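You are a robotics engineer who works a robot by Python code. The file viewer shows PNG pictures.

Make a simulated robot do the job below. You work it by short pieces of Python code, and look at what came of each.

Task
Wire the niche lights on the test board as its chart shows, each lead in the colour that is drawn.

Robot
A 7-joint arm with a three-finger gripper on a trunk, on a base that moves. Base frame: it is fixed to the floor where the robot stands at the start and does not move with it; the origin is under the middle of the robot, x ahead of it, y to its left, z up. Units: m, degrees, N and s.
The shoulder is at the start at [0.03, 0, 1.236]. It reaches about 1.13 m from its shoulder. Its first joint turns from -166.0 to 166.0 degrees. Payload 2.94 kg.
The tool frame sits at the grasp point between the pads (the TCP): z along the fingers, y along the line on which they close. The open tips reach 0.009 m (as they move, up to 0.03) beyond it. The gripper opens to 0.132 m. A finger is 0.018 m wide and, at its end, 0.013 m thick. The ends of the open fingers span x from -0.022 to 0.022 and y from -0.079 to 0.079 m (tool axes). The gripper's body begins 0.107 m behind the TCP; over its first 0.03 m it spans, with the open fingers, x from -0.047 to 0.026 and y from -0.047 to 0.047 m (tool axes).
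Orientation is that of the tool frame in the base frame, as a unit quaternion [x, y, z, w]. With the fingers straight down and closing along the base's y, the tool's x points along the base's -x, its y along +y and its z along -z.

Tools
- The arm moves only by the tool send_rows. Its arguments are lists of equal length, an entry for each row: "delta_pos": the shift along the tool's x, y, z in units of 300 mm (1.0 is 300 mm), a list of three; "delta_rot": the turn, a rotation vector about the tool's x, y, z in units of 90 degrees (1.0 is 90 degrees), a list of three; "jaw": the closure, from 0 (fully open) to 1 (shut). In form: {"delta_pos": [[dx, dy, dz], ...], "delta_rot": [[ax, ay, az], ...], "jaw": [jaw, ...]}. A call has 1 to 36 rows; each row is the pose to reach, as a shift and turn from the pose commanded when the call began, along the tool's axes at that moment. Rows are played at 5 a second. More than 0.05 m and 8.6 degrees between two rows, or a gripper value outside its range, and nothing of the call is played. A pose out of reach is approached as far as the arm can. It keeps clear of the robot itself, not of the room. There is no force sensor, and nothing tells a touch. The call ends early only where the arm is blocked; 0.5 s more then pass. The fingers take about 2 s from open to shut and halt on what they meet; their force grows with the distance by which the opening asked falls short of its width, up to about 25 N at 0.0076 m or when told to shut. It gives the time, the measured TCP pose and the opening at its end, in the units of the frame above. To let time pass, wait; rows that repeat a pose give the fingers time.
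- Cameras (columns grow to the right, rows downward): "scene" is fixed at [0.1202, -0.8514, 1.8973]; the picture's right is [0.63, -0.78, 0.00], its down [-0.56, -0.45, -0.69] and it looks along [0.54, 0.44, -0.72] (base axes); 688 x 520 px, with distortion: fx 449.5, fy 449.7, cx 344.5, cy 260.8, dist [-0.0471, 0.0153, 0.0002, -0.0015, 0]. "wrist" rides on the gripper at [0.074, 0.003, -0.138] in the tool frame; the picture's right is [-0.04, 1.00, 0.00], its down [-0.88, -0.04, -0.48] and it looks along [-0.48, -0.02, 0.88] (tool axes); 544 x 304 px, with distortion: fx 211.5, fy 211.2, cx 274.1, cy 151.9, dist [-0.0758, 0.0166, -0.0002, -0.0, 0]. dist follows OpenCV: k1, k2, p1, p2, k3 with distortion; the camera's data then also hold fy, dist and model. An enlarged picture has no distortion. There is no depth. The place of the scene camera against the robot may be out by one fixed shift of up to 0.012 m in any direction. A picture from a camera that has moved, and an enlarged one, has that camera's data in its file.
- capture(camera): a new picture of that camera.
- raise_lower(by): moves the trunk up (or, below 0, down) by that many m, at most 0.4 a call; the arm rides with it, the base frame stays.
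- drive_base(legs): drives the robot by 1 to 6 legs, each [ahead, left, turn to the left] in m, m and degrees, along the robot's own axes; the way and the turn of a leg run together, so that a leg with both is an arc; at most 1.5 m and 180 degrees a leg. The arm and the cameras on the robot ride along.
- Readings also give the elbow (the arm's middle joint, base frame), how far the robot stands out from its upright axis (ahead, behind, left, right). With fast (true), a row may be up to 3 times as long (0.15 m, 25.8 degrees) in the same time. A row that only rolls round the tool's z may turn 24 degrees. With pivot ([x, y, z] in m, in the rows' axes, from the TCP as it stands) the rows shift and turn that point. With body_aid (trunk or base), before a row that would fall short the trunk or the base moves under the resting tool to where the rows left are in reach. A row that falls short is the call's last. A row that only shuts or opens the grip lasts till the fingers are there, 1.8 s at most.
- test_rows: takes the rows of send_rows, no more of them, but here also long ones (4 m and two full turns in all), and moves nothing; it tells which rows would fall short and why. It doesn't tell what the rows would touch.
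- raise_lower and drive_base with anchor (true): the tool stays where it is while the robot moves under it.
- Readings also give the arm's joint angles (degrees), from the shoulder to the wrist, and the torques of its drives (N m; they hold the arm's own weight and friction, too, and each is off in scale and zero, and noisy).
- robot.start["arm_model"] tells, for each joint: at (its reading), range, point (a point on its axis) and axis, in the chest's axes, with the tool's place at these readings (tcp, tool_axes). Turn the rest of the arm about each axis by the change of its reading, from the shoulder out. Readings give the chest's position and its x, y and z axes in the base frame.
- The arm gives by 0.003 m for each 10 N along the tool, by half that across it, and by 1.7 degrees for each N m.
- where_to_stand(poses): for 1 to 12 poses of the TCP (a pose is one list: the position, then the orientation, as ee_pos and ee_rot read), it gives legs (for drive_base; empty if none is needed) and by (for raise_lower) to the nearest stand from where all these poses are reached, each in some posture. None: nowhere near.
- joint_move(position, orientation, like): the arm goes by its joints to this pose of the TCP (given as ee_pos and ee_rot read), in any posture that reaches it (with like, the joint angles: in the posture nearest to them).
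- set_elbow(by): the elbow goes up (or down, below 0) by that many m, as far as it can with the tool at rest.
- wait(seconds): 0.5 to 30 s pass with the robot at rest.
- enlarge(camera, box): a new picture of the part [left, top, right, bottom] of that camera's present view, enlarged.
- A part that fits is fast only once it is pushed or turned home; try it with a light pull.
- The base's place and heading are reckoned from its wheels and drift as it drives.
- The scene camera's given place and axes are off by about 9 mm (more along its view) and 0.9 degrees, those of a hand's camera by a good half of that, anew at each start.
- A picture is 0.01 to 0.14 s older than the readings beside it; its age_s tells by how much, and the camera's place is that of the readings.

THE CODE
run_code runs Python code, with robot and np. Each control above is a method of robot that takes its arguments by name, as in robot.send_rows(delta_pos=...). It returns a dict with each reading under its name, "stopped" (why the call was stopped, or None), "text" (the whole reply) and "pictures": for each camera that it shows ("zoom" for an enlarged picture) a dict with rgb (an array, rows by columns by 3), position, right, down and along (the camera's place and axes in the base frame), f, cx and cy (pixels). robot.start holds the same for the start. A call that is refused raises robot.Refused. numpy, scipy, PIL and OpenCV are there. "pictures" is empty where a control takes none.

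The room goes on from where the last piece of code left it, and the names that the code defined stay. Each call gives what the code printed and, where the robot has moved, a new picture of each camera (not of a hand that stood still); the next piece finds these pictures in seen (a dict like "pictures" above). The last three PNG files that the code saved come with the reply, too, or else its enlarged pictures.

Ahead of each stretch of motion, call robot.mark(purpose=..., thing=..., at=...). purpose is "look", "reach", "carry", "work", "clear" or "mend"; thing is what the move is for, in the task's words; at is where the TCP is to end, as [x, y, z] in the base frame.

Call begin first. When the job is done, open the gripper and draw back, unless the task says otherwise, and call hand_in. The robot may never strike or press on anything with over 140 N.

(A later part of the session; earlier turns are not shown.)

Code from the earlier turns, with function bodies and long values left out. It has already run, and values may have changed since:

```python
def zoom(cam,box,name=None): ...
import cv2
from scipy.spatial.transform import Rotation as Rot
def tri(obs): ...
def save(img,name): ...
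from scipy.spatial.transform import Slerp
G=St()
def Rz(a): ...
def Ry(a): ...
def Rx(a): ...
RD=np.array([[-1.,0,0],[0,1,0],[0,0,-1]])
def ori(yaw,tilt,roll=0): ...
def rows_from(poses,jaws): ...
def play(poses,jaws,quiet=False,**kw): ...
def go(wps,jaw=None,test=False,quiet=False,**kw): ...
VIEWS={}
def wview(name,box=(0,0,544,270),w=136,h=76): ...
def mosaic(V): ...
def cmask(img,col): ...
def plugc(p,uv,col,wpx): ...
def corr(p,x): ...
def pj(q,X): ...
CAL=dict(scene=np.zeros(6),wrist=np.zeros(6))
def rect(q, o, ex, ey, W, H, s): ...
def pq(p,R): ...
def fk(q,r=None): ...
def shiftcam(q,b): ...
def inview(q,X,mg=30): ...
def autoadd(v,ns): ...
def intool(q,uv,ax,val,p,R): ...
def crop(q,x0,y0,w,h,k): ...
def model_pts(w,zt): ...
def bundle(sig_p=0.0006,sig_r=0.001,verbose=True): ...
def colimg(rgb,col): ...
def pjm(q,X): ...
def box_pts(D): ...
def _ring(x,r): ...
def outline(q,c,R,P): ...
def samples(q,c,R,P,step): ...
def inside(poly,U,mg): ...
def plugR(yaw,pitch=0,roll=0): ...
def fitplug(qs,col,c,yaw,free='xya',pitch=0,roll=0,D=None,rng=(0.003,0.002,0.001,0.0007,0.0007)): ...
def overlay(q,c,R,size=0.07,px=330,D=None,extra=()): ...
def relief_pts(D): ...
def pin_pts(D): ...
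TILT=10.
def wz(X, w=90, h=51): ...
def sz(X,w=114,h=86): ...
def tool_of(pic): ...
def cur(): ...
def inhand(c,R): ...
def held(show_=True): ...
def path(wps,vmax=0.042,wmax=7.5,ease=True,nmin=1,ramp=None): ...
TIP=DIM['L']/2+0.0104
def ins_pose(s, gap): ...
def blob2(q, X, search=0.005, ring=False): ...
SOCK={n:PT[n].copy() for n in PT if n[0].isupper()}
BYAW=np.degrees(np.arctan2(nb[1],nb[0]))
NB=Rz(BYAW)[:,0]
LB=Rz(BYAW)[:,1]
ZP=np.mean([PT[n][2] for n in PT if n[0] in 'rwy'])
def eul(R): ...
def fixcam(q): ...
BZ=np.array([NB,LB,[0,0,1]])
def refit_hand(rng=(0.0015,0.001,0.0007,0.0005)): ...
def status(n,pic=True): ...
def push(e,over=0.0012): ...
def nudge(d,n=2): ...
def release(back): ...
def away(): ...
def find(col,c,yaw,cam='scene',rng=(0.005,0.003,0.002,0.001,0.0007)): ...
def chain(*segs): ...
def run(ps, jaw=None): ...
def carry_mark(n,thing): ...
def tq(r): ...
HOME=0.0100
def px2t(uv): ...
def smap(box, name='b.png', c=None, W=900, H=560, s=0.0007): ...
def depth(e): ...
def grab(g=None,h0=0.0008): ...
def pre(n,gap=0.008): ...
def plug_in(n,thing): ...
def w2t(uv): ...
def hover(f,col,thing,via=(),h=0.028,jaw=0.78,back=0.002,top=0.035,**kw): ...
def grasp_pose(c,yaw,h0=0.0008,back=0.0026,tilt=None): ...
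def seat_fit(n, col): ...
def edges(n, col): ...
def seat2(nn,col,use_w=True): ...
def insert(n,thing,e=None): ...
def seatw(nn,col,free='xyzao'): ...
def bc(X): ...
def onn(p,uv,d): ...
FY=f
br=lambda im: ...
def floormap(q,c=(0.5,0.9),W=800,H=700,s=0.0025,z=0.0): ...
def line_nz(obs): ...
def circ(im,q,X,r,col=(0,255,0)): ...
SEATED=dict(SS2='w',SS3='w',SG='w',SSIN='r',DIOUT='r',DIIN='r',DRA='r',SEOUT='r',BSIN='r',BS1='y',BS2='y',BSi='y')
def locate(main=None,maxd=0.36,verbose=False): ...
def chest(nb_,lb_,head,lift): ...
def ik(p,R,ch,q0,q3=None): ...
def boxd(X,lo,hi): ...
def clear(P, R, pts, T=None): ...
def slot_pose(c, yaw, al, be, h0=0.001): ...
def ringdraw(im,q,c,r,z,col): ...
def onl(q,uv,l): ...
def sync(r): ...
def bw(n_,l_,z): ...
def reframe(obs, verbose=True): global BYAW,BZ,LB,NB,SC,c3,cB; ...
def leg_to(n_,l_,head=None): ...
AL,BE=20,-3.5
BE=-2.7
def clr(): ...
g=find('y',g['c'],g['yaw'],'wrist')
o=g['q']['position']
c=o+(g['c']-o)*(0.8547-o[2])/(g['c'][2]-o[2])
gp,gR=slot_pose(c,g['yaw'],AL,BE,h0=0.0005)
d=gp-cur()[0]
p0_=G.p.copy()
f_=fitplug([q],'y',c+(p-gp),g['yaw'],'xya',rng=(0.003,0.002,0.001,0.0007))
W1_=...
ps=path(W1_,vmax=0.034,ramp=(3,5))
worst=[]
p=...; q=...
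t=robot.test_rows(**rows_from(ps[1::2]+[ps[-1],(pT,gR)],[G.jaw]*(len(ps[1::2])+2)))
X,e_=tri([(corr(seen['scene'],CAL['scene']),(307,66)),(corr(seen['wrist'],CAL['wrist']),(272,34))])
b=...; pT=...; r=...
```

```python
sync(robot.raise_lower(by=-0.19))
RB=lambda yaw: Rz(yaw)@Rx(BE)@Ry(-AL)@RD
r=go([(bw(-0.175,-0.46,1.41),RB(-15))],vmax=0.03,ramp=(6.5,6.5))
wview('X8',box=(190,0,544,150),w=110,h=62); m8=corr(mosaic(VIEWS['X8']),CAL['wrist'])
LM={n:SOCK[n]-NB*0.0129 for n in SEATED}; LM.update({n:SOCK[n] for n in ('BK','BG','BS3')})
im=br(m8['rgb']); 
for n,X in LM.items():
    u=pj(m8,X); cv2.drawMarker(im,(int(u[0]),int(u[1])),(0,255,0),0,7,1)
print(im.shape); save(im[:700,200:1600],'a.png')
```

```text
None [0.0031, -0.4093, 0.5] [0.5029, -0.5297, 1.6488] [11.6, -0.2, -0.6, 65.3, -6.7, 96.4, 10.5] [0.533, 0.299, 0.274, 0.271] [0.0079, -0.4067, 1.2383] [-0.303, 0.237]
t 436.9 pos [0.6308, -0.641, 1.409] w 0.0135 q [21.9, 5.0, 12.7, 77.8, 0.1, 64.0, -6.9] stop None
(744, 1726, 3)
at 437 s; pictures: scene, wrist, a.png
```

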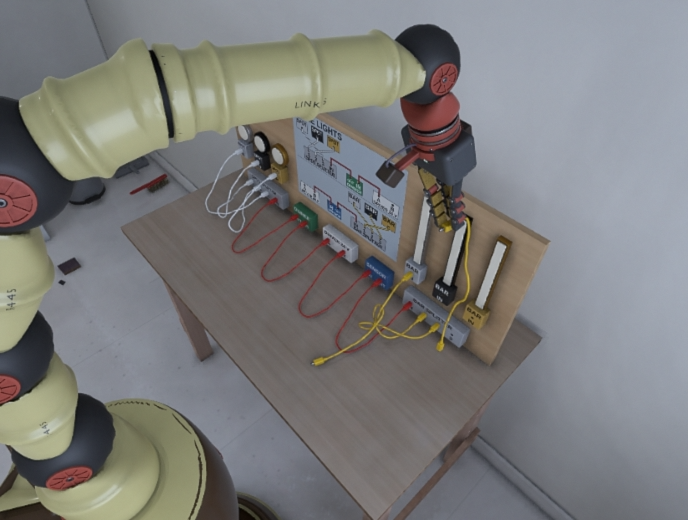

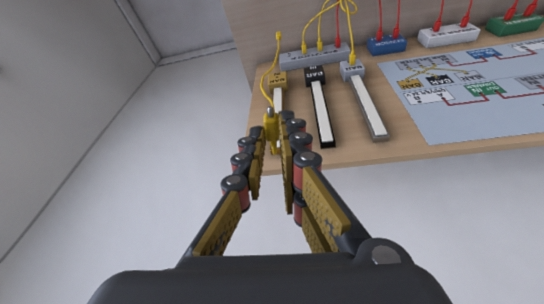

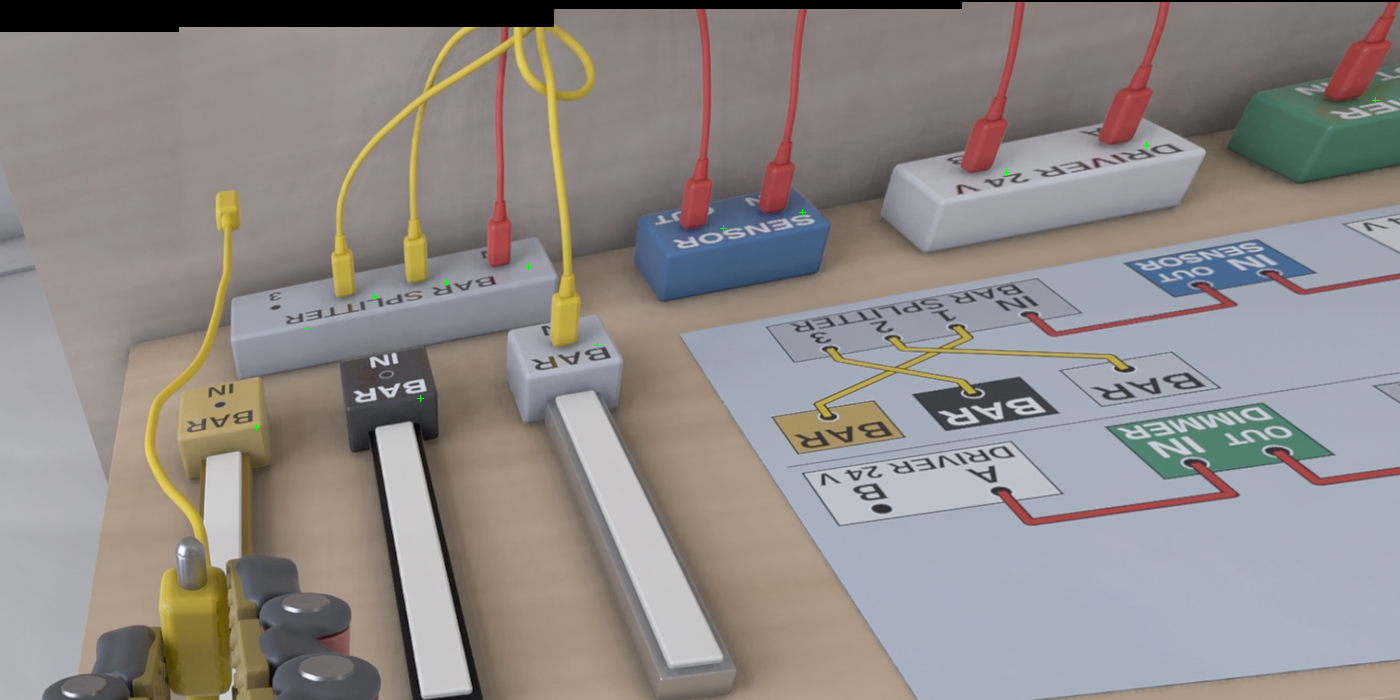

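```python
pts8=dict(BS3=(276,307),BG=(220,405),BK=(387,374),BS2=(343,274),BS1=(415,258),BSIN=(498,242),BSi=(565,319),SEOUT=(696,202),SEIN=(777,186),DRB=(984,144),DRA=(1125,116),DIIN=(1358,70))
reframe([(m8,np.array(u)+[200,0],LM[n]) for n,u in pts8.items()])
ob=[(m8,pj(m8,blob2(m8,SOCK[n],0.004)[0]),SOCK[n]) for n in ('BS3','BG','BK')]
for n in ('DIIN','DRA','DRB','SEIN','SEOUT','BSIN','BS1','BS2','BSi'):
    X=SOCK[n]-NB*0.0129; f_=fitplug([m8],SEATED[n],X,BYAW,'xya',rng=(0.003,0.002,0.001)); ob.append((m8,pj(m8,f_['c']),X))
reframe(ob)
sn=robot.capture(camera='scene')['pictures']['scene']
X,e_=tri([(corr(seen['scene'],CAL['scene']),(441,349)),(corr(seen['wrist'],CAL['wrist']),(278,35))]); print('free plug',bc(X),e_,'hand',bc(cur()[0]),'Y1 plug',bc(FY['c']),FY['yaw']-BYAW)
c_,R_=held(); q=wz(c_); save(overlay(q,c_,R_,px=400),'a.png')
```

```text
shift [-18.3 -18.3  -0.1] deg -0.04 rms 0.31
base [-0.805 -0.279  0.   ] heading 6.6
shift [-0.1 -0.2 -0.4] deg -0.00 rms 0.20
base [-0.805 -0.279  0.   ] heading 6.6
free plug [-0.077 -0.458  0.941] [0.0004, 0.0004] hand [-0.155 -0.441  1.41 ] Y1 plug [-0.283 -0.243  0.856] 159.0606121989273
at 437 s; pictures: a.png
```

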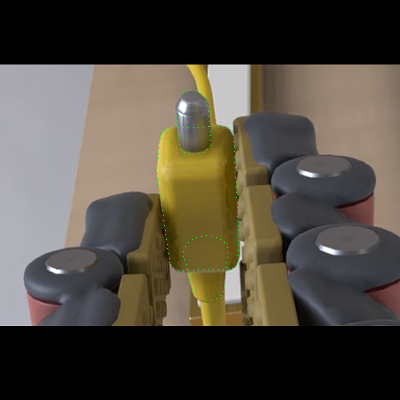

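```python
cS=bw(-0.362,-0.375,ZP); sp,sR=slot_pose(cS,110,AL,BE,h0=0.0015); sp=sp+[0,0,-0.0008]
WL=[(bw(-0.19,-0.485,1.345),RB(-12)),(bw(-0.35,-0.505,1.14),RB(-15)),(bw(-0.375,-0.45,0.99),RB(-45)),(sp+[0,0,0.025],sR),(sp,sR)]
ps=path(WL,vmax=0.028,ramp=(3,4)); t=robot.test_rows(**rows_from(ps[:36],[G.jaw]*len(ps[:36]))); print(len(ps),t['text'])
if 'every row' in t['text']:
    robot.mark(purpose='carry',thing='third yellow lead, set down to grip it anew',at=sp.tolist())
    r=run(ps)
    m=smap([300,330,480,470],'a.png',W=800,H=640,s=0.0007,c=bw(-0.22,-0.42,0))
```

```text
27 every row is in reach
t 443.3 pos [0.4331, -0.5478, 0.887] w 0.0135 q [8.2, -16.9, 87.0, 83.5, -45.9, 26.5, 103.3] stop None
at 443 s; pictures: scene, wrist, a.png
```

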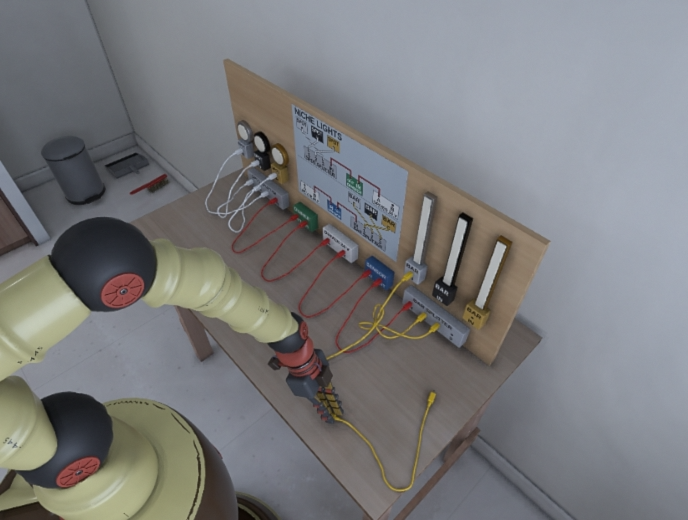

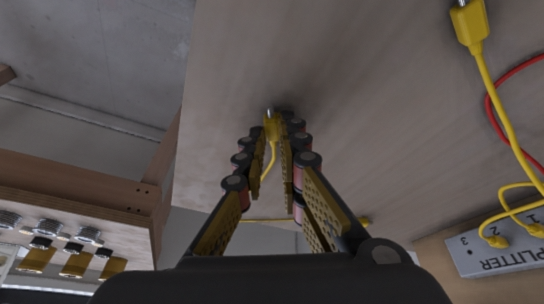

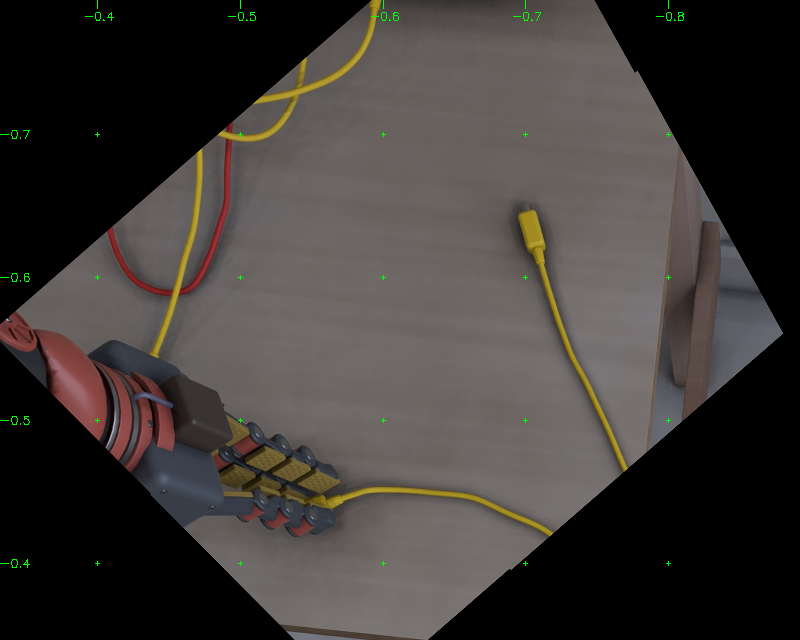

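```python
f=find('y',[0.635,-0.705],17)
robot.mark(purpose='clear',thing='third yellow lead',at=(G.p+[0,0,0.06]).tolist())
play([(G.p,G.R)],[0.8],quiet=True)
g=hover(f,'y','other plug of the third yellow lead',via=[(G.p-G.R[:,2]*0.03+[0,0,0.01],G.R),([0.53,-0.64,0.975],ori(-25,13))],vmax=0.035)
```

```text
scene y [ 0.6319 -0.7044  0.8555] yaw 15.7 err 0.11
t 448.3 pos [0.6137, -0.7071, 0.9118] w 0.029 q [30.9, 27.7, 42.0, 72.4, 14.5, 31.7, -58.2] stop None
wrist y [ 0.6292 -0.7034  0.8555] yaw 15.6 err 0.09
 size z 0.8560 roll -0.6 err 0.08; table z by sockets 0.8555 1 use 0.8553
at 448 s; pictures: scene, wrist, a.png
```

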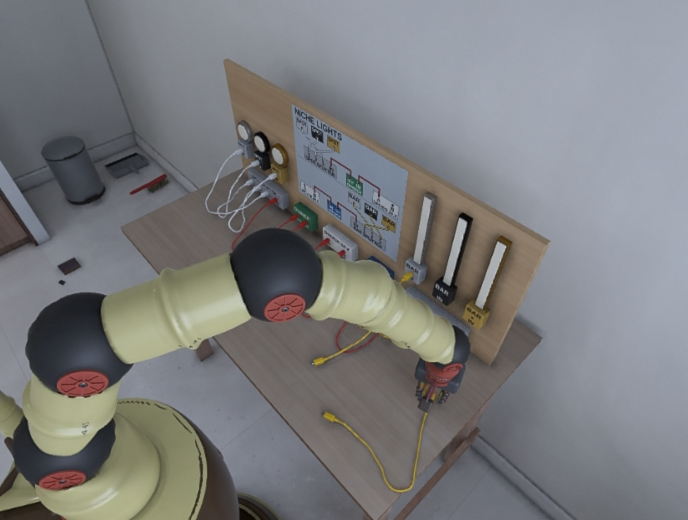

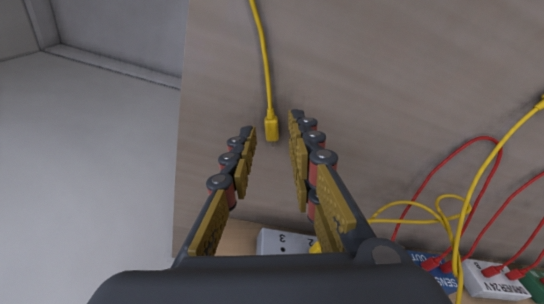

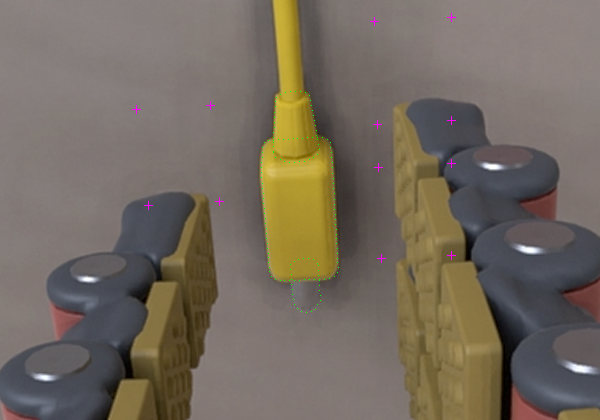

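```python
ok=grab(h0=0.001)
if ok:
    n='BS3'; carry_mark(n,'yellow lead to BAR SPLITTER 3')
    r=go([(G.p+[0.006,0.002,0.033],G.R)]+pre(n),vmax=0.03,wmax=6,ramp=(2,3))
    ok=plug_in(n,'yellow plug into BAR SPLITTER 3')
    if ok: SEATED[n]='y'
```

```text
t 450.5 pos [0.6143, -0.7092, 0.8844] w 0.013 q [31.0, 30.2, 42.7, 70.9, 15.3, 30.1, -59.2] stop None
plug below TCP mm (table,size,plan) [-29.7 -30.6 -28.5] 0
in hand [-10.9  -0.2  31.6] dyaw -1.1 err 0.11 w 0.013
t 453.0 pos [0.7394, -0.6502, 0.9309] w 0.013 q [20.5, 38.3, 33.0, 61.5, 5.4, 37.4, -19.3] stop None
BS3 tip in,left,up mm [-5.51  1.91 -1.53] yaw 0.2 pitch -0.0 slip [-0.03 -0.01  0.01] fit 0.11 ['BS3', 'seout', 'bsin', 'bs1'] cmd-act [-4.1 -1.4 -0.2]
BS3 tip in,left,up mm [-4.68  1.11 -0.13] yaw 0.1 pitch -0.2 slip [-0.03 -0.01  0.  ] fit 0.11 ['BS3', 'seout', 'bsin', 'bs1'] cmd-act [-3.  -1.9 -0.6]
BS3 tip in,left,up mm [-4.24  0.2  -0.41] yaw 0.2 pitch -0.0 slip [-0.03 -0.01  0.01] fit 0.11 ['BS3', 'seout', 'bsin', 'bs1'] cmd-act [-2.2 -1.7 -0.2]
BS3 tip in,left,up mm [10.21  0.11 -0.57] yaw -0.8 pitch -1.0 slip [-0.11 -0.07  0.02] fit 0.07 ['bsin', 'bs1'] cmd-act [ 3.5 -2.4 -0. ]
BS3 tip in,left,up mm [ 9.95 -0.21  0.  ] yaw -0.6 pitch -0.1 slip [-0.09 -0.07  0.02] fit 0.07 ['bsin', 'bs1'] cmd-act [-4.9 -1.9 -0.3]
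depth 9.70 -> 9.95 torques free/push/pull [-0.07, -0.39] [1.08, -3.82] [0.21, 0.22] HOLDS
at 458 s; pictures: scene, wrist, a.png
```

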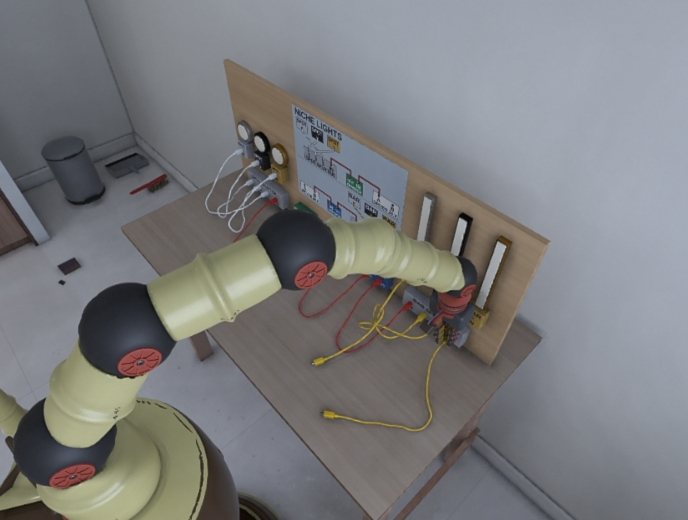

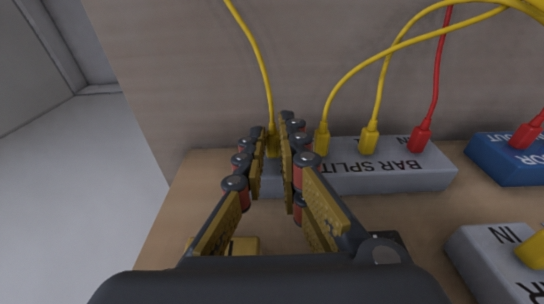

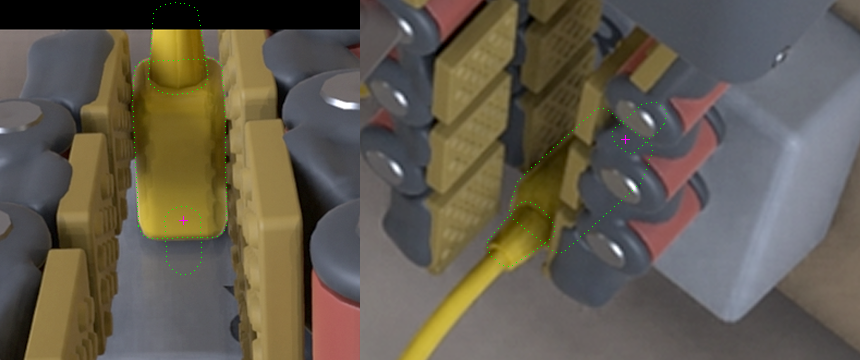

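```python
def pre(n,gap=0.008):
    ip,iR=ins_pose(SOCK[n],gap); ip=ip+BZ.T@np.array([-0.0028,-0.0014,-0.0008]); return [(ip-NB*0.025+[0,0,0.008],iR),(ip,iR)]
f=find('y',px2t((329,414)),120)
release(0.0026)
g=hover(f,'y','free plug of the yellow lead from BAR SPLITTER 3',via=away()+[([0.57,-0.62,1.0],ori(60,10))])
```

```text
scene y [ 0.4382 -0.5451  0.8555] yaw 121.1 err 0.11
t 464.1 pos [0.4449, -0.5591, 0.9123] w 0.0295 q [24.3, 9.0, 53.1, 91.7, 10.4, 34.7, -154.1] stop None
wrist y [ 0.4336 -0.544   0.8555] yaw 117.8 err 0.17
 size z 0.8555 roll 0.1 err 0.17; table z by sockets 0.8555 0 use 0.8550
at 464 s; pictures: scene, wrist, a.png
```

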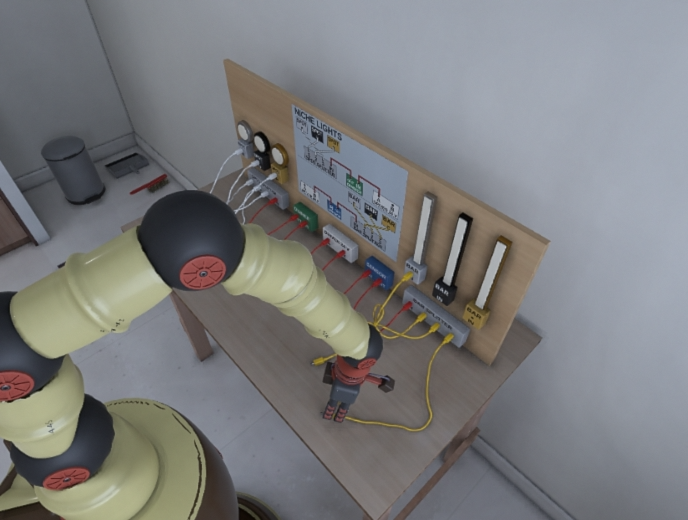

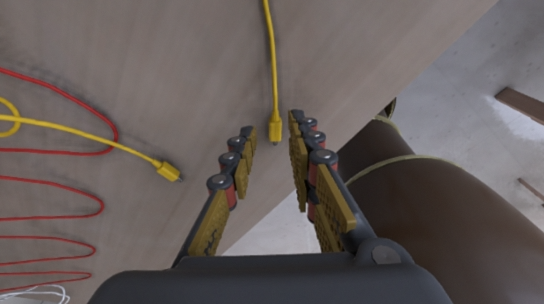

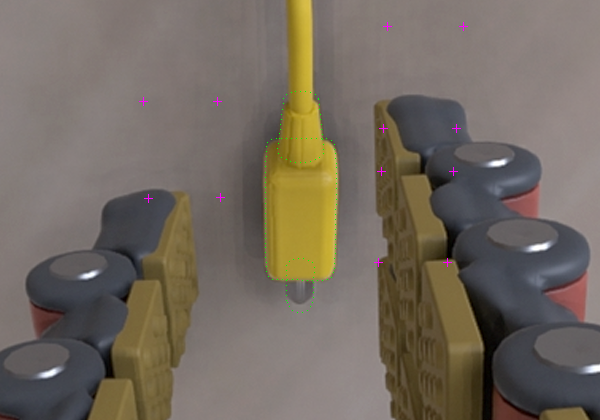

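```python
q=g['q']; ims=[]
for kw in (dict(free='xyzap',pitch=-6),dict(free='xyzapo',pitch=-6),dict(free='xyza',roll=90),dict(free='xyap',pitch=-6)):
    f_=fitplug([q],'y',g['c'],g['yaw'],rng=(0.002,0.0015,0.001,0.0007,0.0005),**kw); print(kw,f_['c'],'yaw %.1f pitch %.1f roll %.1f err %.3f'%(f_['yaw'],f_['pitch'],f_['roll'],f_['err'])); ims.append(overlay(q,f_['c'],f_['R'],px=320,size=0.055))
f2=fitplug([f['q']],'y',f['c'],f['yaw'],'xyap',rng=(0.002,0.001,0.0007)); print('scene',f2['c'],f2['yaw'],f2['pitch'],f2['err'])
save(np.vstack([np.hstack(ims[:3]),np.hstack([ims[3],overlay(f['q'],f['c'],f['R'],px=320,size=0.07),overlay(f['q'],f2['c'],f2['R'],px=320,size=0.07)])]),'a.png')
```

```text
{'free': 'xyzap', 'pitch': -6} [ 0.4345 -0.5456  0.8592] yaw 117.9 pitch -12.2 roll 0.0 err 0.032
{'free': 'xyzapo', 'pitch': -6} [ 0.4345 -0.5456  0.8592] yaw 117.9 pitch -12.1 roll 0.1 err 0.030
{'free': 'xyza', 'roll': 90} [ 0.4391 -0.5539  0.8704] yaw 118.1 pitch 0.0 roll 90.0 err 0.085
{'free': 'xyap', 'pitch': -6} [ 0.4333 -0.5434  0.855 ] yaw 117.8 pitch -7.5 roll 0.0 err 0.134
scene [ 0.4383 -0.5453  0.8555] 116.227570484783 -10.948135564954363 0.10395571267120886
at 464 s; pictures: a.png
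```

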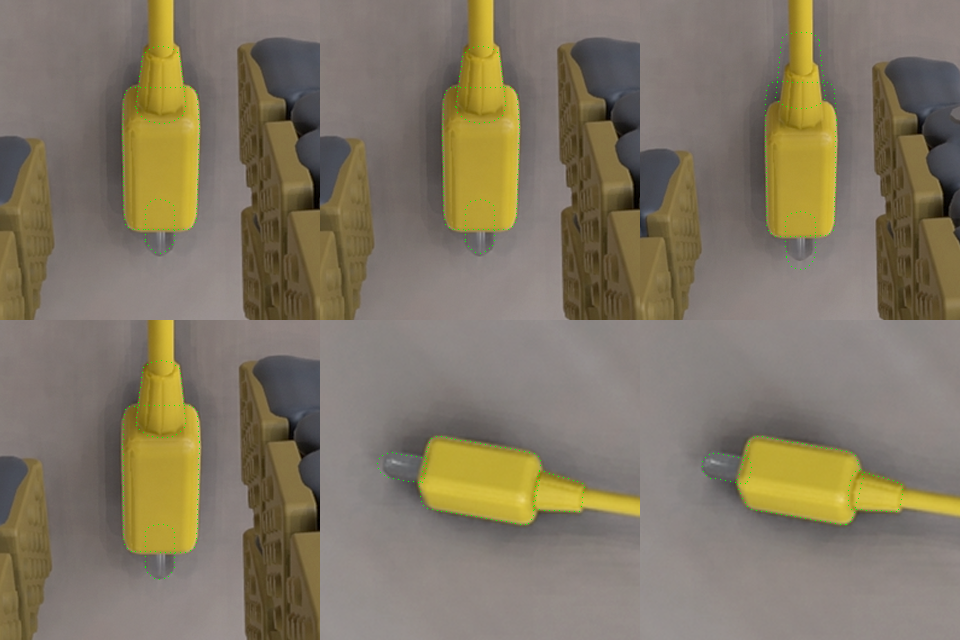

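```python
def grab_tilted(c,yaw,pitch,hc=(-0.0126,0,0.028)):
    Rp=plugR(yaw,pitch); gR=Rp@Ry(-TILT)@RD; gp=c-gR@np.array(hc)
    low=min((gp+gR@np.array([x,0,0.03]))[2] for x in(-0.022,0.022)); print('lowest tip above table %.1f mm'%((low-ZP+0.0059)*1000))
    d=gp-cur()[0]; p0_=G.p.copy(); sl=Slerp([0,1],Rot.from_matrix([G.R,gR]))
    ps=[(p0_+np.r_[d[:2]*a,d[2]*b],sl(a).as_matrix()) for a,b in ((0.35,0.15),(0.7,0.4),(1,0.68),(1,0.9),(1,1),(1,1),(1,1))]
    r=play(ps,[G.jaw]*6+[0.965])
    p,R=cur(); c=c+(p-gp); q=wz(c)
    f=fitplug([q],G.col,c,yaw,'xya',pitch=pitch,rng=(0.004,0.003,0.002,0.001,0.0007,0.0005)); f2=fitplug([q],G.col,f['c'],f['yaw'],'xyzap',pitch=pitch,rng=(0.001,0.0007,0.0005))
    print('plan',np.round(inhand(f['c'],f['R'])[0]*1000,1),'err %.2f'%f['err'],'free',np.round(inhand(f2['c'],f2['R'])[0]*1000,1),'pitch %.1f err %.2f'%(f2['pitch'],f2['err']),'w',r['gripper_width'])
    G.hc,G.hR=inhand(f['c'],f['R']); save(overlay(q,f['c'],f['R'],px=450,size=0.07)[60:400],'a.png'); return f,f2
f_=fitplug([q],'y',g['c'],g['yaw'],'xyzap',pitch=-10,rng=(0.002,0.0015,0.001,0.0007,0.0005))
o=q['position']; c=o+(f_['c']-o)*(0.8581-o[2])/(f_['c'][2]-o[2])
fa,fb=grab_tilted(c,f_['yaw'],-12.0)
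```

```text
lowest tip above table 6.2 mm
t 466.3 pos [0.4412, -0.5545, 0.8869] w 0.0134 q [19.7, 5.6, 57.5, 96.5, -3.9, 19.0, -133.7] stop None
plan [-11.7  -0.1  28.1] err 0.08 free [-12.2  -0.1  29.2] pitch -8.7 err 0.08 w 0.0134
at 466 s; pictures: scene, wrist, a.png
```

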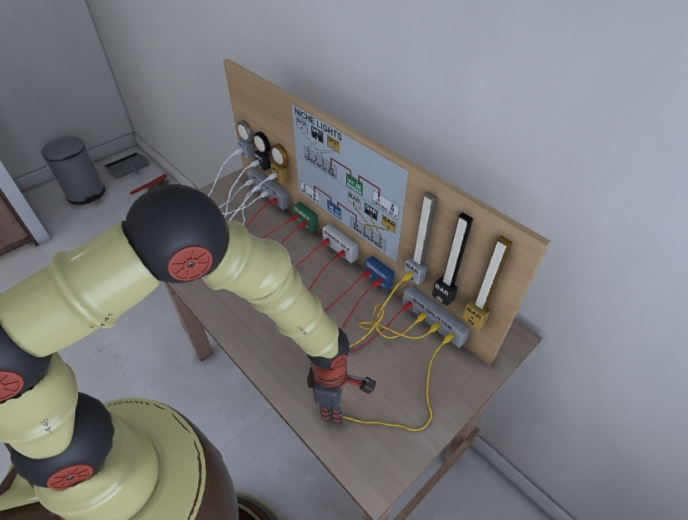

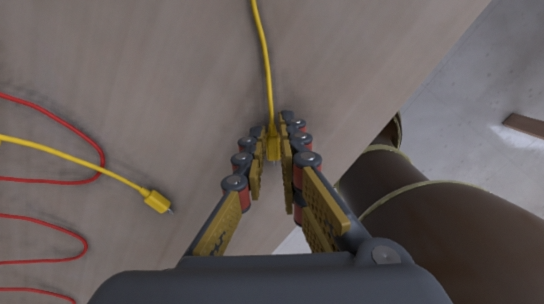

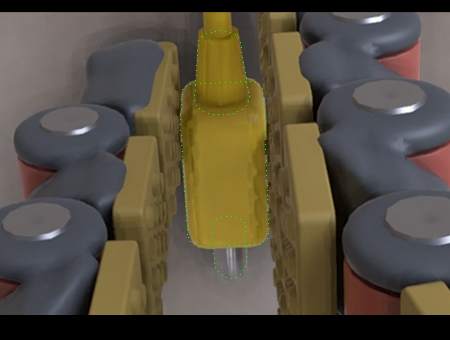

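```python
q=wz(fa['c']); o=q['position']; p,R=cur()
f_=fitplug([q],'y',fa['c']+(fa['c']-o)/np.linalg.norm(fa['c']-o)*0.0003,fa['yaw'],'xya',pitch=-11,rng=(0.001,0.0007,0.0005)); G.hc,G.hR=inhand(f_['c'],f_['R'])
n='BK'; carry_mark(n,'yellow lead to the black BAR')
r=run(path([(G.p+[0.008,-0.006,0.04],G.R),([0.56,-0.60,1.03],ori(55,8))]+pre(n),vmax=0.033,wmax=7,ramp=(2,4)))
e,p,R,hc,hR=status(n)
c_,Rp=p+R@hc,R@hR; q=fixcam(wz(c_)); y,pi,ro=eul(Rp)
f2=fitplug([q],'y',c_,y,'xyzap',pitch=pi,roll=ro,rng=(0.001,0.0007,0.0005)); print('free: tip',np.round(BZ@(f2['c']+f2['R'][:,0]*TIP-SOCK[n])*1000,2),'pitch %.1f err %.2f'%(f2['pitch'],f2['err']))
```

```text
t 472.0 pos [0.7448, -0.5897, 1.0388] w 0.0134 q [15.6, 28.6, 31.4, 65.5, 2.7, 44.8, -11.8] stop None
BK tip in,left,up mm [-8.54  0.81  0.08] yaw 0.3 pitch 0.2 slip [ 0.1  -0.02 -0.02] fit 0.12 ['BG', 'BK'] cmd-act [-2.3 -2.  -0.7]
free: tip [-6.92  0.77 -0.89] pitch 3.7 err 0.08
at 472 s; pictures: scene, wrist, a.png
```

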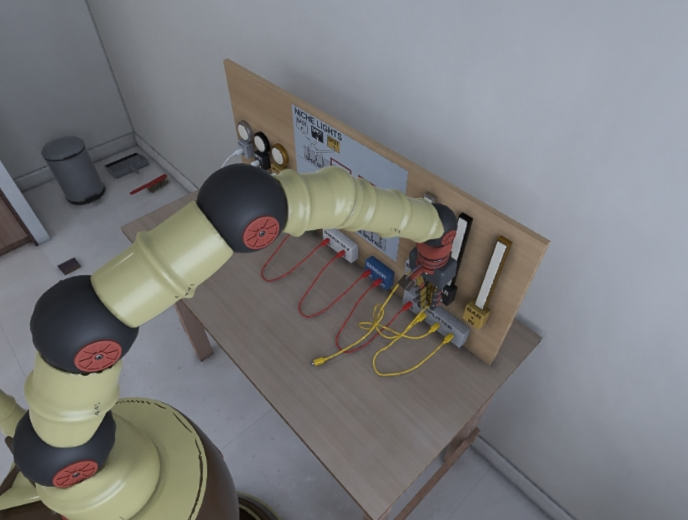

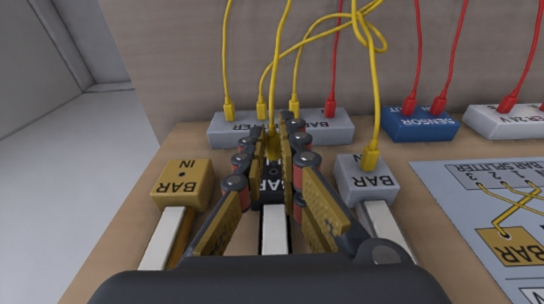

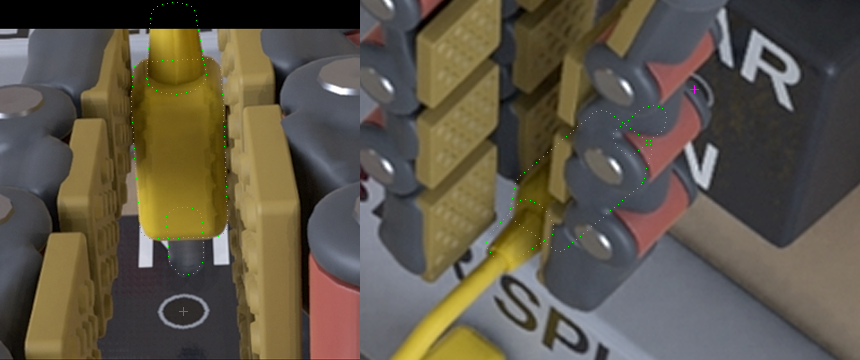

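```python
o=q['position']; cm=c_+(c_-o)/np.linalg.norm(c_-o)*0.0011
f3=fitplug([q],'y',cm,y,'xya',pitch=pi+2.6,roll=ro,rng=(0.001,0.0007,0.0005)); G.hc,G.hR=R.T@(f3['c']-p),R.T@f3['R']; print(G.hc,f3['err'])
ip,iR=ins_pose(SOCK[n],0.005)
robot.mark(purpose='work',thing='press yellow plug into the black BAR',at=ins_pose(SOCK[n],-HOME)[0].tolist())
r=go([(G.p+ip-p,iR)],vmax=0.003,wmax=1.4,ease=False)
ok=plug_in(n,'yellow plug into the black BAR')
if ok: SEATED[n]='y'
```

```text
[-0.0122 -0.0001  0.0293] 0.11023663056258846
t 472.8 pos [0.7482, -0.5906, 1.0405] w 0.0134 q [15.3, 31.3, 29.4, 62.8, 1.6, 49.5, -10.3] stop None
BK tip in,left,up mm [-4.47  0.56  0.74] yaw -0.3 pitch 0.1 slip [ 0.01 -0.   -0.  ] fit 0.12 ['BG', 'BK'] cmd-act [-2.8 -2.7 -1.4]
BK tip in,left,up mm [10.11 -0.12 -0.23] yaw -0.3 pitch -0.7 slip [ 0.02 -0.04 -0.  ] fit 0.08 ['BG', 'seout', 'bsin', 'bs1', 'bs2', 'bsi'] cmd-act [ 3.  -2.2 -1.3]
BK tip in,left,up mm [10.11 -0.17 -0.14] yaw -0.3 pitch 0.2 slip [-0.01 -0.04  0.  ] fit 0.08 ['BG', 'seout', 'bsin', 'bs1', 'bs2', 'bsi', 'bs3'] cmd-act [-5.6 -2.2 -1. ]
depth 9.91 -> 9.99 torques free/push/pull [-0.11, -0.31] [-0.22, -3.65] [-0.77, 1.32] HOLDS
at 476 s; pictures: scene, wrist, a.png
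```

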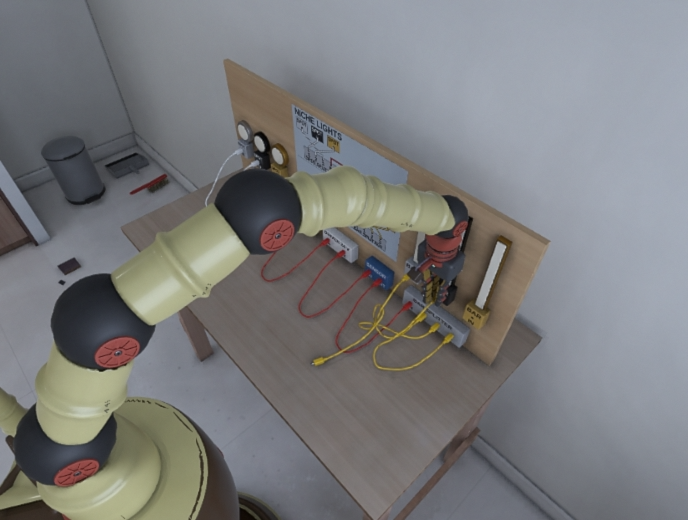

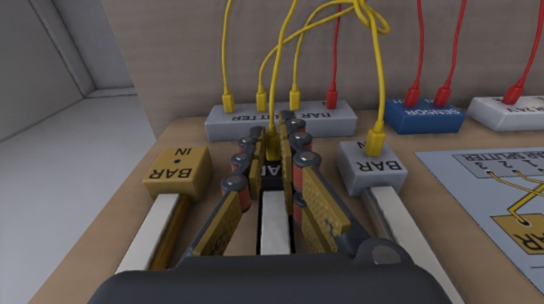

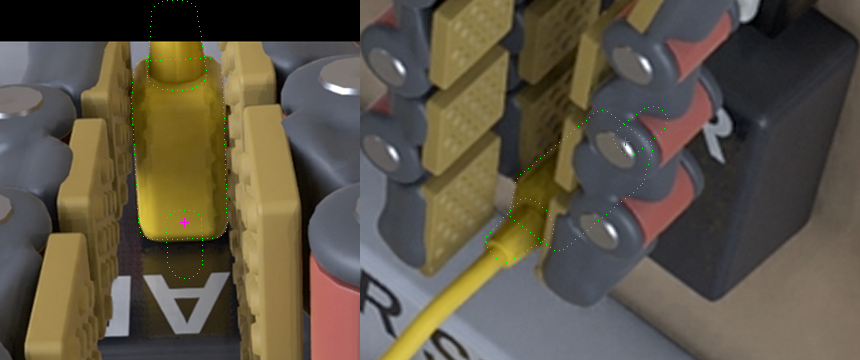

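```python
f=find('y',FY['c'],FY['yaw']); f2=fitplug([f['q']],'y',f['c'],f['yaw'],'xyap',rng=(0.002,0.001,0.0007)); print('pitch',f2['pitch'],f2['yaw'])
qa=sz(px2t((385,325)),100,75); qb=corr(zoom('wrist',[290,0,420,73]),CAL['wrist'])
gp,gR=grasp_pose(f['c'],f['yaw'])
VIA=away()+[([0.62,-0.53,1.08],ori(45,10)),([0.56,-0.45,1.0],ori(115,10))]
q_,err=ik(gp,gR,G.last,[5,20,45,85,10,35,-160],48); print(np.round(q_),err)
save(np.hstack([qa['rgb'],np.vstack([qb['rgb'],np.zeros((qa['rgb'].shape[0]-qb['rgb'].shape[0],qb['rgb'].shape[1],3),np.uint8)])]),'a.png')
```

```text
scene y [ 0.526  -0.4298  0.8555] yaw 153.1 err 0.06
pitch 2.02893575926347 154.20580269548836
[   6.   21.   48.   81.    6.   38. -164.] 5.3103592053825e-13
at 476 s; pictures: a.png
```

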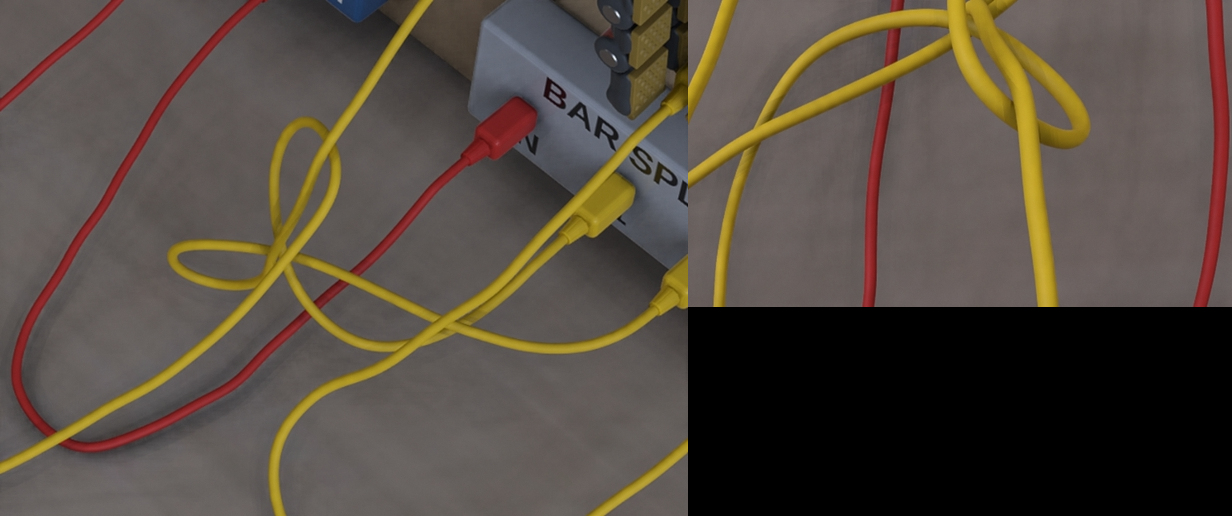

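```python
release(0.0028)
g=hover(f,'y','free plug of the yellow lead from BAR SPLITTER 1',via=away()+[([0.60,-0.55,1.09],ori(55,10)),([0.55,-0.46,1.01],ori(125,10))])
f_=fitplug([g['q']],'y',g['c'],g['yaw'],'xyzapo',rng=(0.002,0.001,0.0007,0.0005)); print(f_['c'],'yaw %.1f pitch %.1f roll %.1f err %.3f'%(f_['yaw'],f_['pitch'],f_['roll'],f_['err']))
```

```text
t 483.1 pos [0.5393, -0.4339, 0.9117] w 0.0295 q [5.7, 18.4, 47.2, 82.6, 5.8, 41.0, -162.9] stop None
wrist y [ 0.5232 -0.4293  0.8555] yaw 149.8 err 0.15
 size z 0.8559 roll -0.4 err 0.14; table z by sockets 0.8555 0 use 0.8553
[ 0.525  -0.4303  0.8591] yaw 150.0 pitch -10.3 roll -0.0 err 0.033
at 483 s; pictures: scene, wrist, a.png
```

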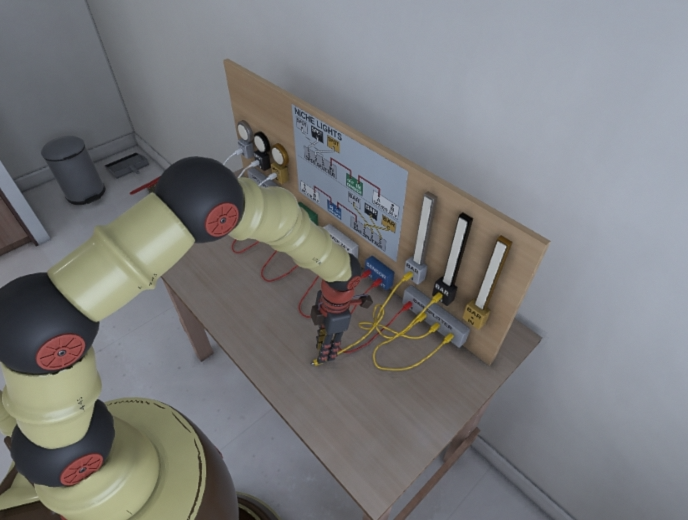

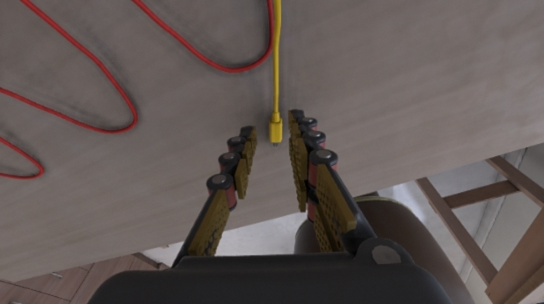

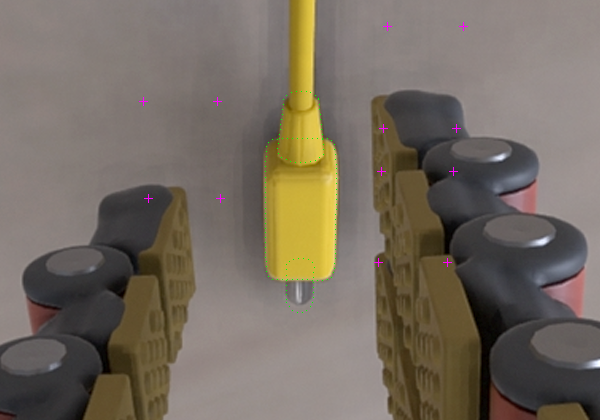

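```python
o=g['q']['position']; c=o+(f_['c']-o)*(0.8578-o[2])/(f_['c'][2]-o[2])
fa,fb=grab_tilted(c,f_['yaw'],-9.0,hc=(-0.013,0,0.0285))
q=wz(fa['c']); cm=0.4*fa['c']+0.6*fb['c']; pm=0.3*(-9.0)+0.7*fb['pitch']
f3=fitplug([q],'y',cm,fa['yaw'],'xya',pitch=pm,rng=(0.001,0.0007,0.0005)); G.hc,G.hR=inhand(f3['c'],f3['R']); print(G.hc,pm,f3['err'])
if 0.012<G.last['gripper_width']<0.0142 and f3['err']<0.18:
    n='BG'; carry_mark(n,'yellow lead to the gold BAR')
    r=run(path([(G.p+[0.01,-0.006,0.04],G.R),([0.565,-0.54,1.03],ori(85,6)),([0.64,-0.64,1.065],ori(20,9))]+pre(n,0.012),vmax=0.028,wmax=7,ramp=(2,4)))
    e,p,R,hc,hR=status(n); print(r['joint torques'])
```

```text
lowest tip above table 6.1 mm
t 485.5 pos [0.5356, -0.4359, 0.8873] w 0.0133 q [4.1, 14.5, 52.7, 85.9, 1.2, 27.7, -154.9] stop None
plan [-12.9  -0.   28.5] err 0.08 free [-13.7  -0.1  30.2] pitch -8.2 err 0.08 w 0.0133
[-0.0134 -0.0001  0.0295] -8.429604968762124 0.07614513560489622
t 492.3 pos [0.7274, -0.6849, 1.0397] w 0.0133 q [23.3, 31.1, 30.3, 62.6, 4.0, 46.7, -20.4] stop None
BG tip in,left,up mm [-12.73   0.49  -0.61] yaw 0.2 pitch 0.0 slip [-0.09 -0.01  0.02] fit 0.11 ['BG', 'bsin', 'bs1', 'bs2', 'bsi', 'bk'] cmd-act [-2.  -1.8 -0.2]
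[3.78, -33.43, -26.71, -14.48, -0.18, -0.3, 0.1]
at 492 s; pictures: scene, wrist, a.png
```

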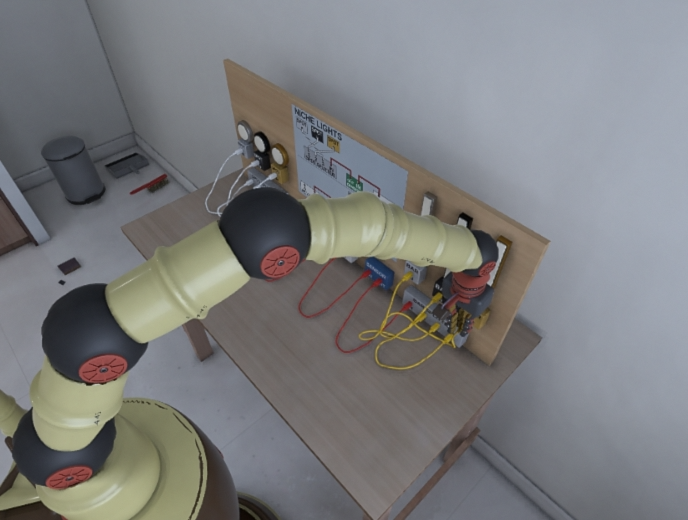

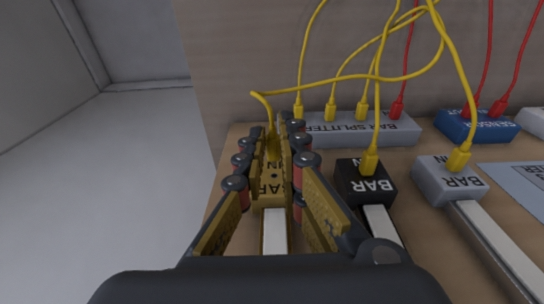

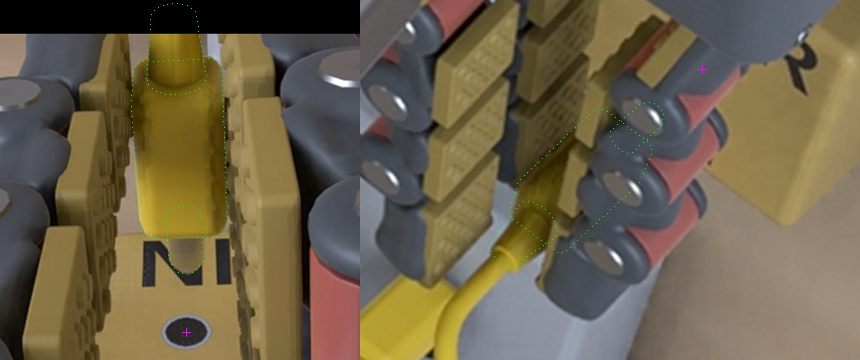

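```python
robot.mark(purpose='work',thing='press yellow plug into the gold BAR',at=ins_pose(SOCK[n],-HOME)[0].tolist())
r=go([(G.p+NB*(-0.004-e[0])-0.7*(LB*e[1]+np.array([0,0,e[2]])),G.R)],vmax=0.004,ease=False,quiet=True)
ok=plug_in(n,'yellow plug into the gold BAR')
if ok: SEATED[n]='y'
```

```text
BG tip in,left,up mm [-3.49 -0.06  0.12] yaw 0.2 pitch -0.2 slip [ 0.08 -0.01 -0.01] fit 0.11 ['BG', 'bsin', 'bs1', 'bs2', 'bsi', 'bk'] cmd-act [-2.7 -1.6 -0.6]
BG tip in,left,up mm [ 9.52 -0.02  0.13] yaw -0.4 pitch -1.0 slip [ 0.15 -0.1  -0.02] fit 0.11 ['bsin', 'bs1', 'bs2', 'bsi', 'bs3', 'bk'] cmd-act [ 3.6 -1.9 -1. ]
BG tip in,left,up mm [ 9.09 -0.11  0.33] yaw -0.4 pitch 0.2 slip [ 0.15 -0.09 -0.03] fit 0.11 ['bsin', 'bs1', 'bs2', 'bsi', 'bs3', 'bk'] cmd-act [-4.5 -1.8 -0.7]
depth 9.63 -> 9.38 torques free/push/pull [-0.05, -0.46] [0.8, -4.33] [-0.2, 0.95] HOLDS
at 496 s; pictures: scene, wrist, a.png
```

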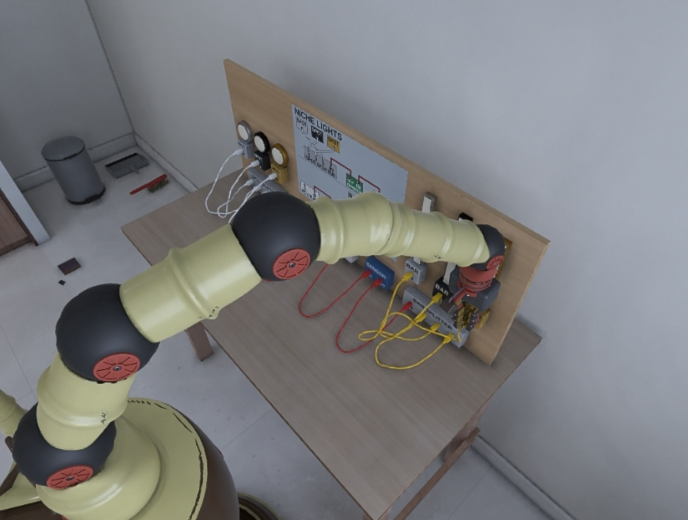

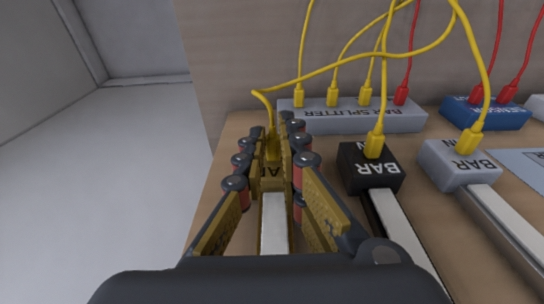

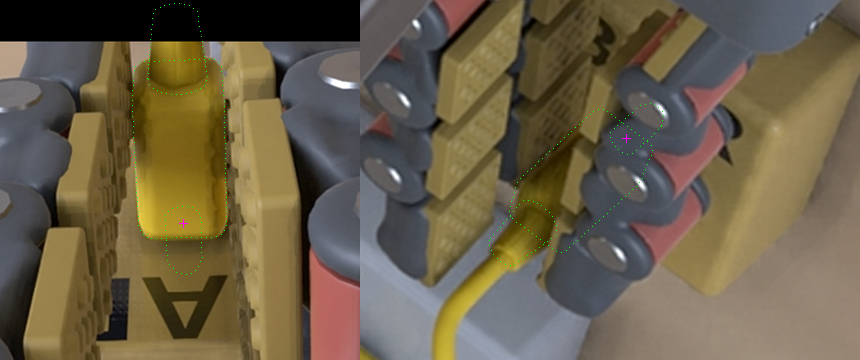

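```python
robot.mark(purpose='work',thing='press yellow plug home in the gold BAR',at=(G.p+NB*0.003).tolist())
nudge(0.0088,3); e=status('BG',False)[0]; print(depth(e))
release(-0.0064)
pF=bw(-0.085,-0.30,1.37)
robot.mark(purpose='clear',thing='test board',at=pF.tolist())
p0_=G.p.copy()
ps=path([(G.p-G.R[:,2]*0.028-NB*0.003,G.R),(G.p+np.array([0,0,0.08])-NB*0.045,G.R),(bw(-0.10,-0.40,1.26),ori(BYAW,2)),(pF,ori(BYAW,-8))],vmax=0.038,ramp=(2,4))
r=play(ps,[0.82]*5+list(np.linspace(0.82,0,len(ps)-8))+[0,0,0])
wview('X9',box=(100,0,544,150),w=92,h=52); m9=corr(mosaic(VIEWS['X9']),CAL['wrist'])
ob=[];F={}
for nn,col in SEATED.items():
    X=SOCK[nn]-NB*0.0129
    if inview(m9,X,40):
        f_=fitplug([m9],col,X,BYAW,'xya',rng=(0.004,0.002,0.001,0.0007)); F[nn]=f_; print(nn,np.round(BZ@(f_['c']-X)*1000,2),'yaw %.1f err %.2f'%(f_['yaw']-BYAW,f_['err']))
order=[k for k in 'BG BK BSi BS3 BS2 BS1 BSIN SEOUT SEIN DRB DRA DIIN'.split() if k in F]
ims=[]
for k in order:
    im=br(rect(m9,F[k]['c'],NB,-LB,280,130,0.0002)); cv2.putText(im,k,(3,12),0,0.45,(0,255,0),1); ims.append(im)
while len(ims)%4: ims.append(np.zeros_like(ims[0]))
save(np.vstack([np.hstack(ims[i:i+4]) for i in range(0,len(ims),4)]),'a.png')
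```

```text
nudge 0.0088 torques [1.13, -35.95, -29.87, -19.36, 0.61, -3.52, 0.13] w 0.0133
BG tip in,left,up mm [ 9.16 -0.29  0.34] yaw -0.5 pitch -0.8 slip [ 0.15 -0.09 -0.02] fit 0.08 ['bsin', 'bs1', 'bs2', 'bsi', 'bs3', 'bk'] cmd-act [ 3.8 -1.6 -1.3]
0.00946102222822269
t 502.0 pos [0.7181, -0.506, 1.3681] w 0.1316 q [8.9, 35.8, 6.6, 42.4, 0.0, 103.1, -2.5] stop None
SS2 [-2.1  -1.88  0.  ] yaw 1.2 err 0.11
SS3 [-2.28 -2.09  0.  ] yaw 1.6 err 0.10
SG [-2.12 -1.68  0.  ] yaw 1.3 err 0.12
SSIN [-1.81 -1.26  0.  ] yaw -0.2 err 0.16
DIOUT [-2.   -1.45  0.  ] yaw 0.9 err 0.16
DIIN [-2.01 -1.32  0.  ] yaw 0.6 err 0.12
DRA [-2.35 -1.32  0.  ] yaw 0.8 err 0.14
SEOUT [-2.21 -0.69  0.  ] yaw -0.1 err 0.01
BSIN [-2.13 -0.63  0.  ] yaw -0.3 err 0.14
BS1 [-2.33 -0.79  0.  ] yaw -0.1 err 0.02
BS2 [-1.93 -0.74  0.  ] yaw -0.7 err 0.13
BSi [-2.45 -0.73  0.  ] yaw 0.0 err 0.11
SS1 [-2.27 -2.38  0.  ] yaw 2.9 err 0.10
SK [-2.04 -1.71  0.  ] yaw 0.9 err 0.09
SEIN [-2.13 -0.87  0.  ] yaw 0.1 err 0.14
DRB [-1.97 -0.95  0.  ] yaw -1.0 err 0.14
BS3 [-2.46 -0.54  0.  ] yaw -0.2 err 0.01
BK [-2.75 -0.62  0.  ] yaw -0.3 err 0.10
BG [-2.99 -0.28  0.  ] yaw -0.9 err 0.02
at 502 s; pictures: scene, wrist, a.png
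```

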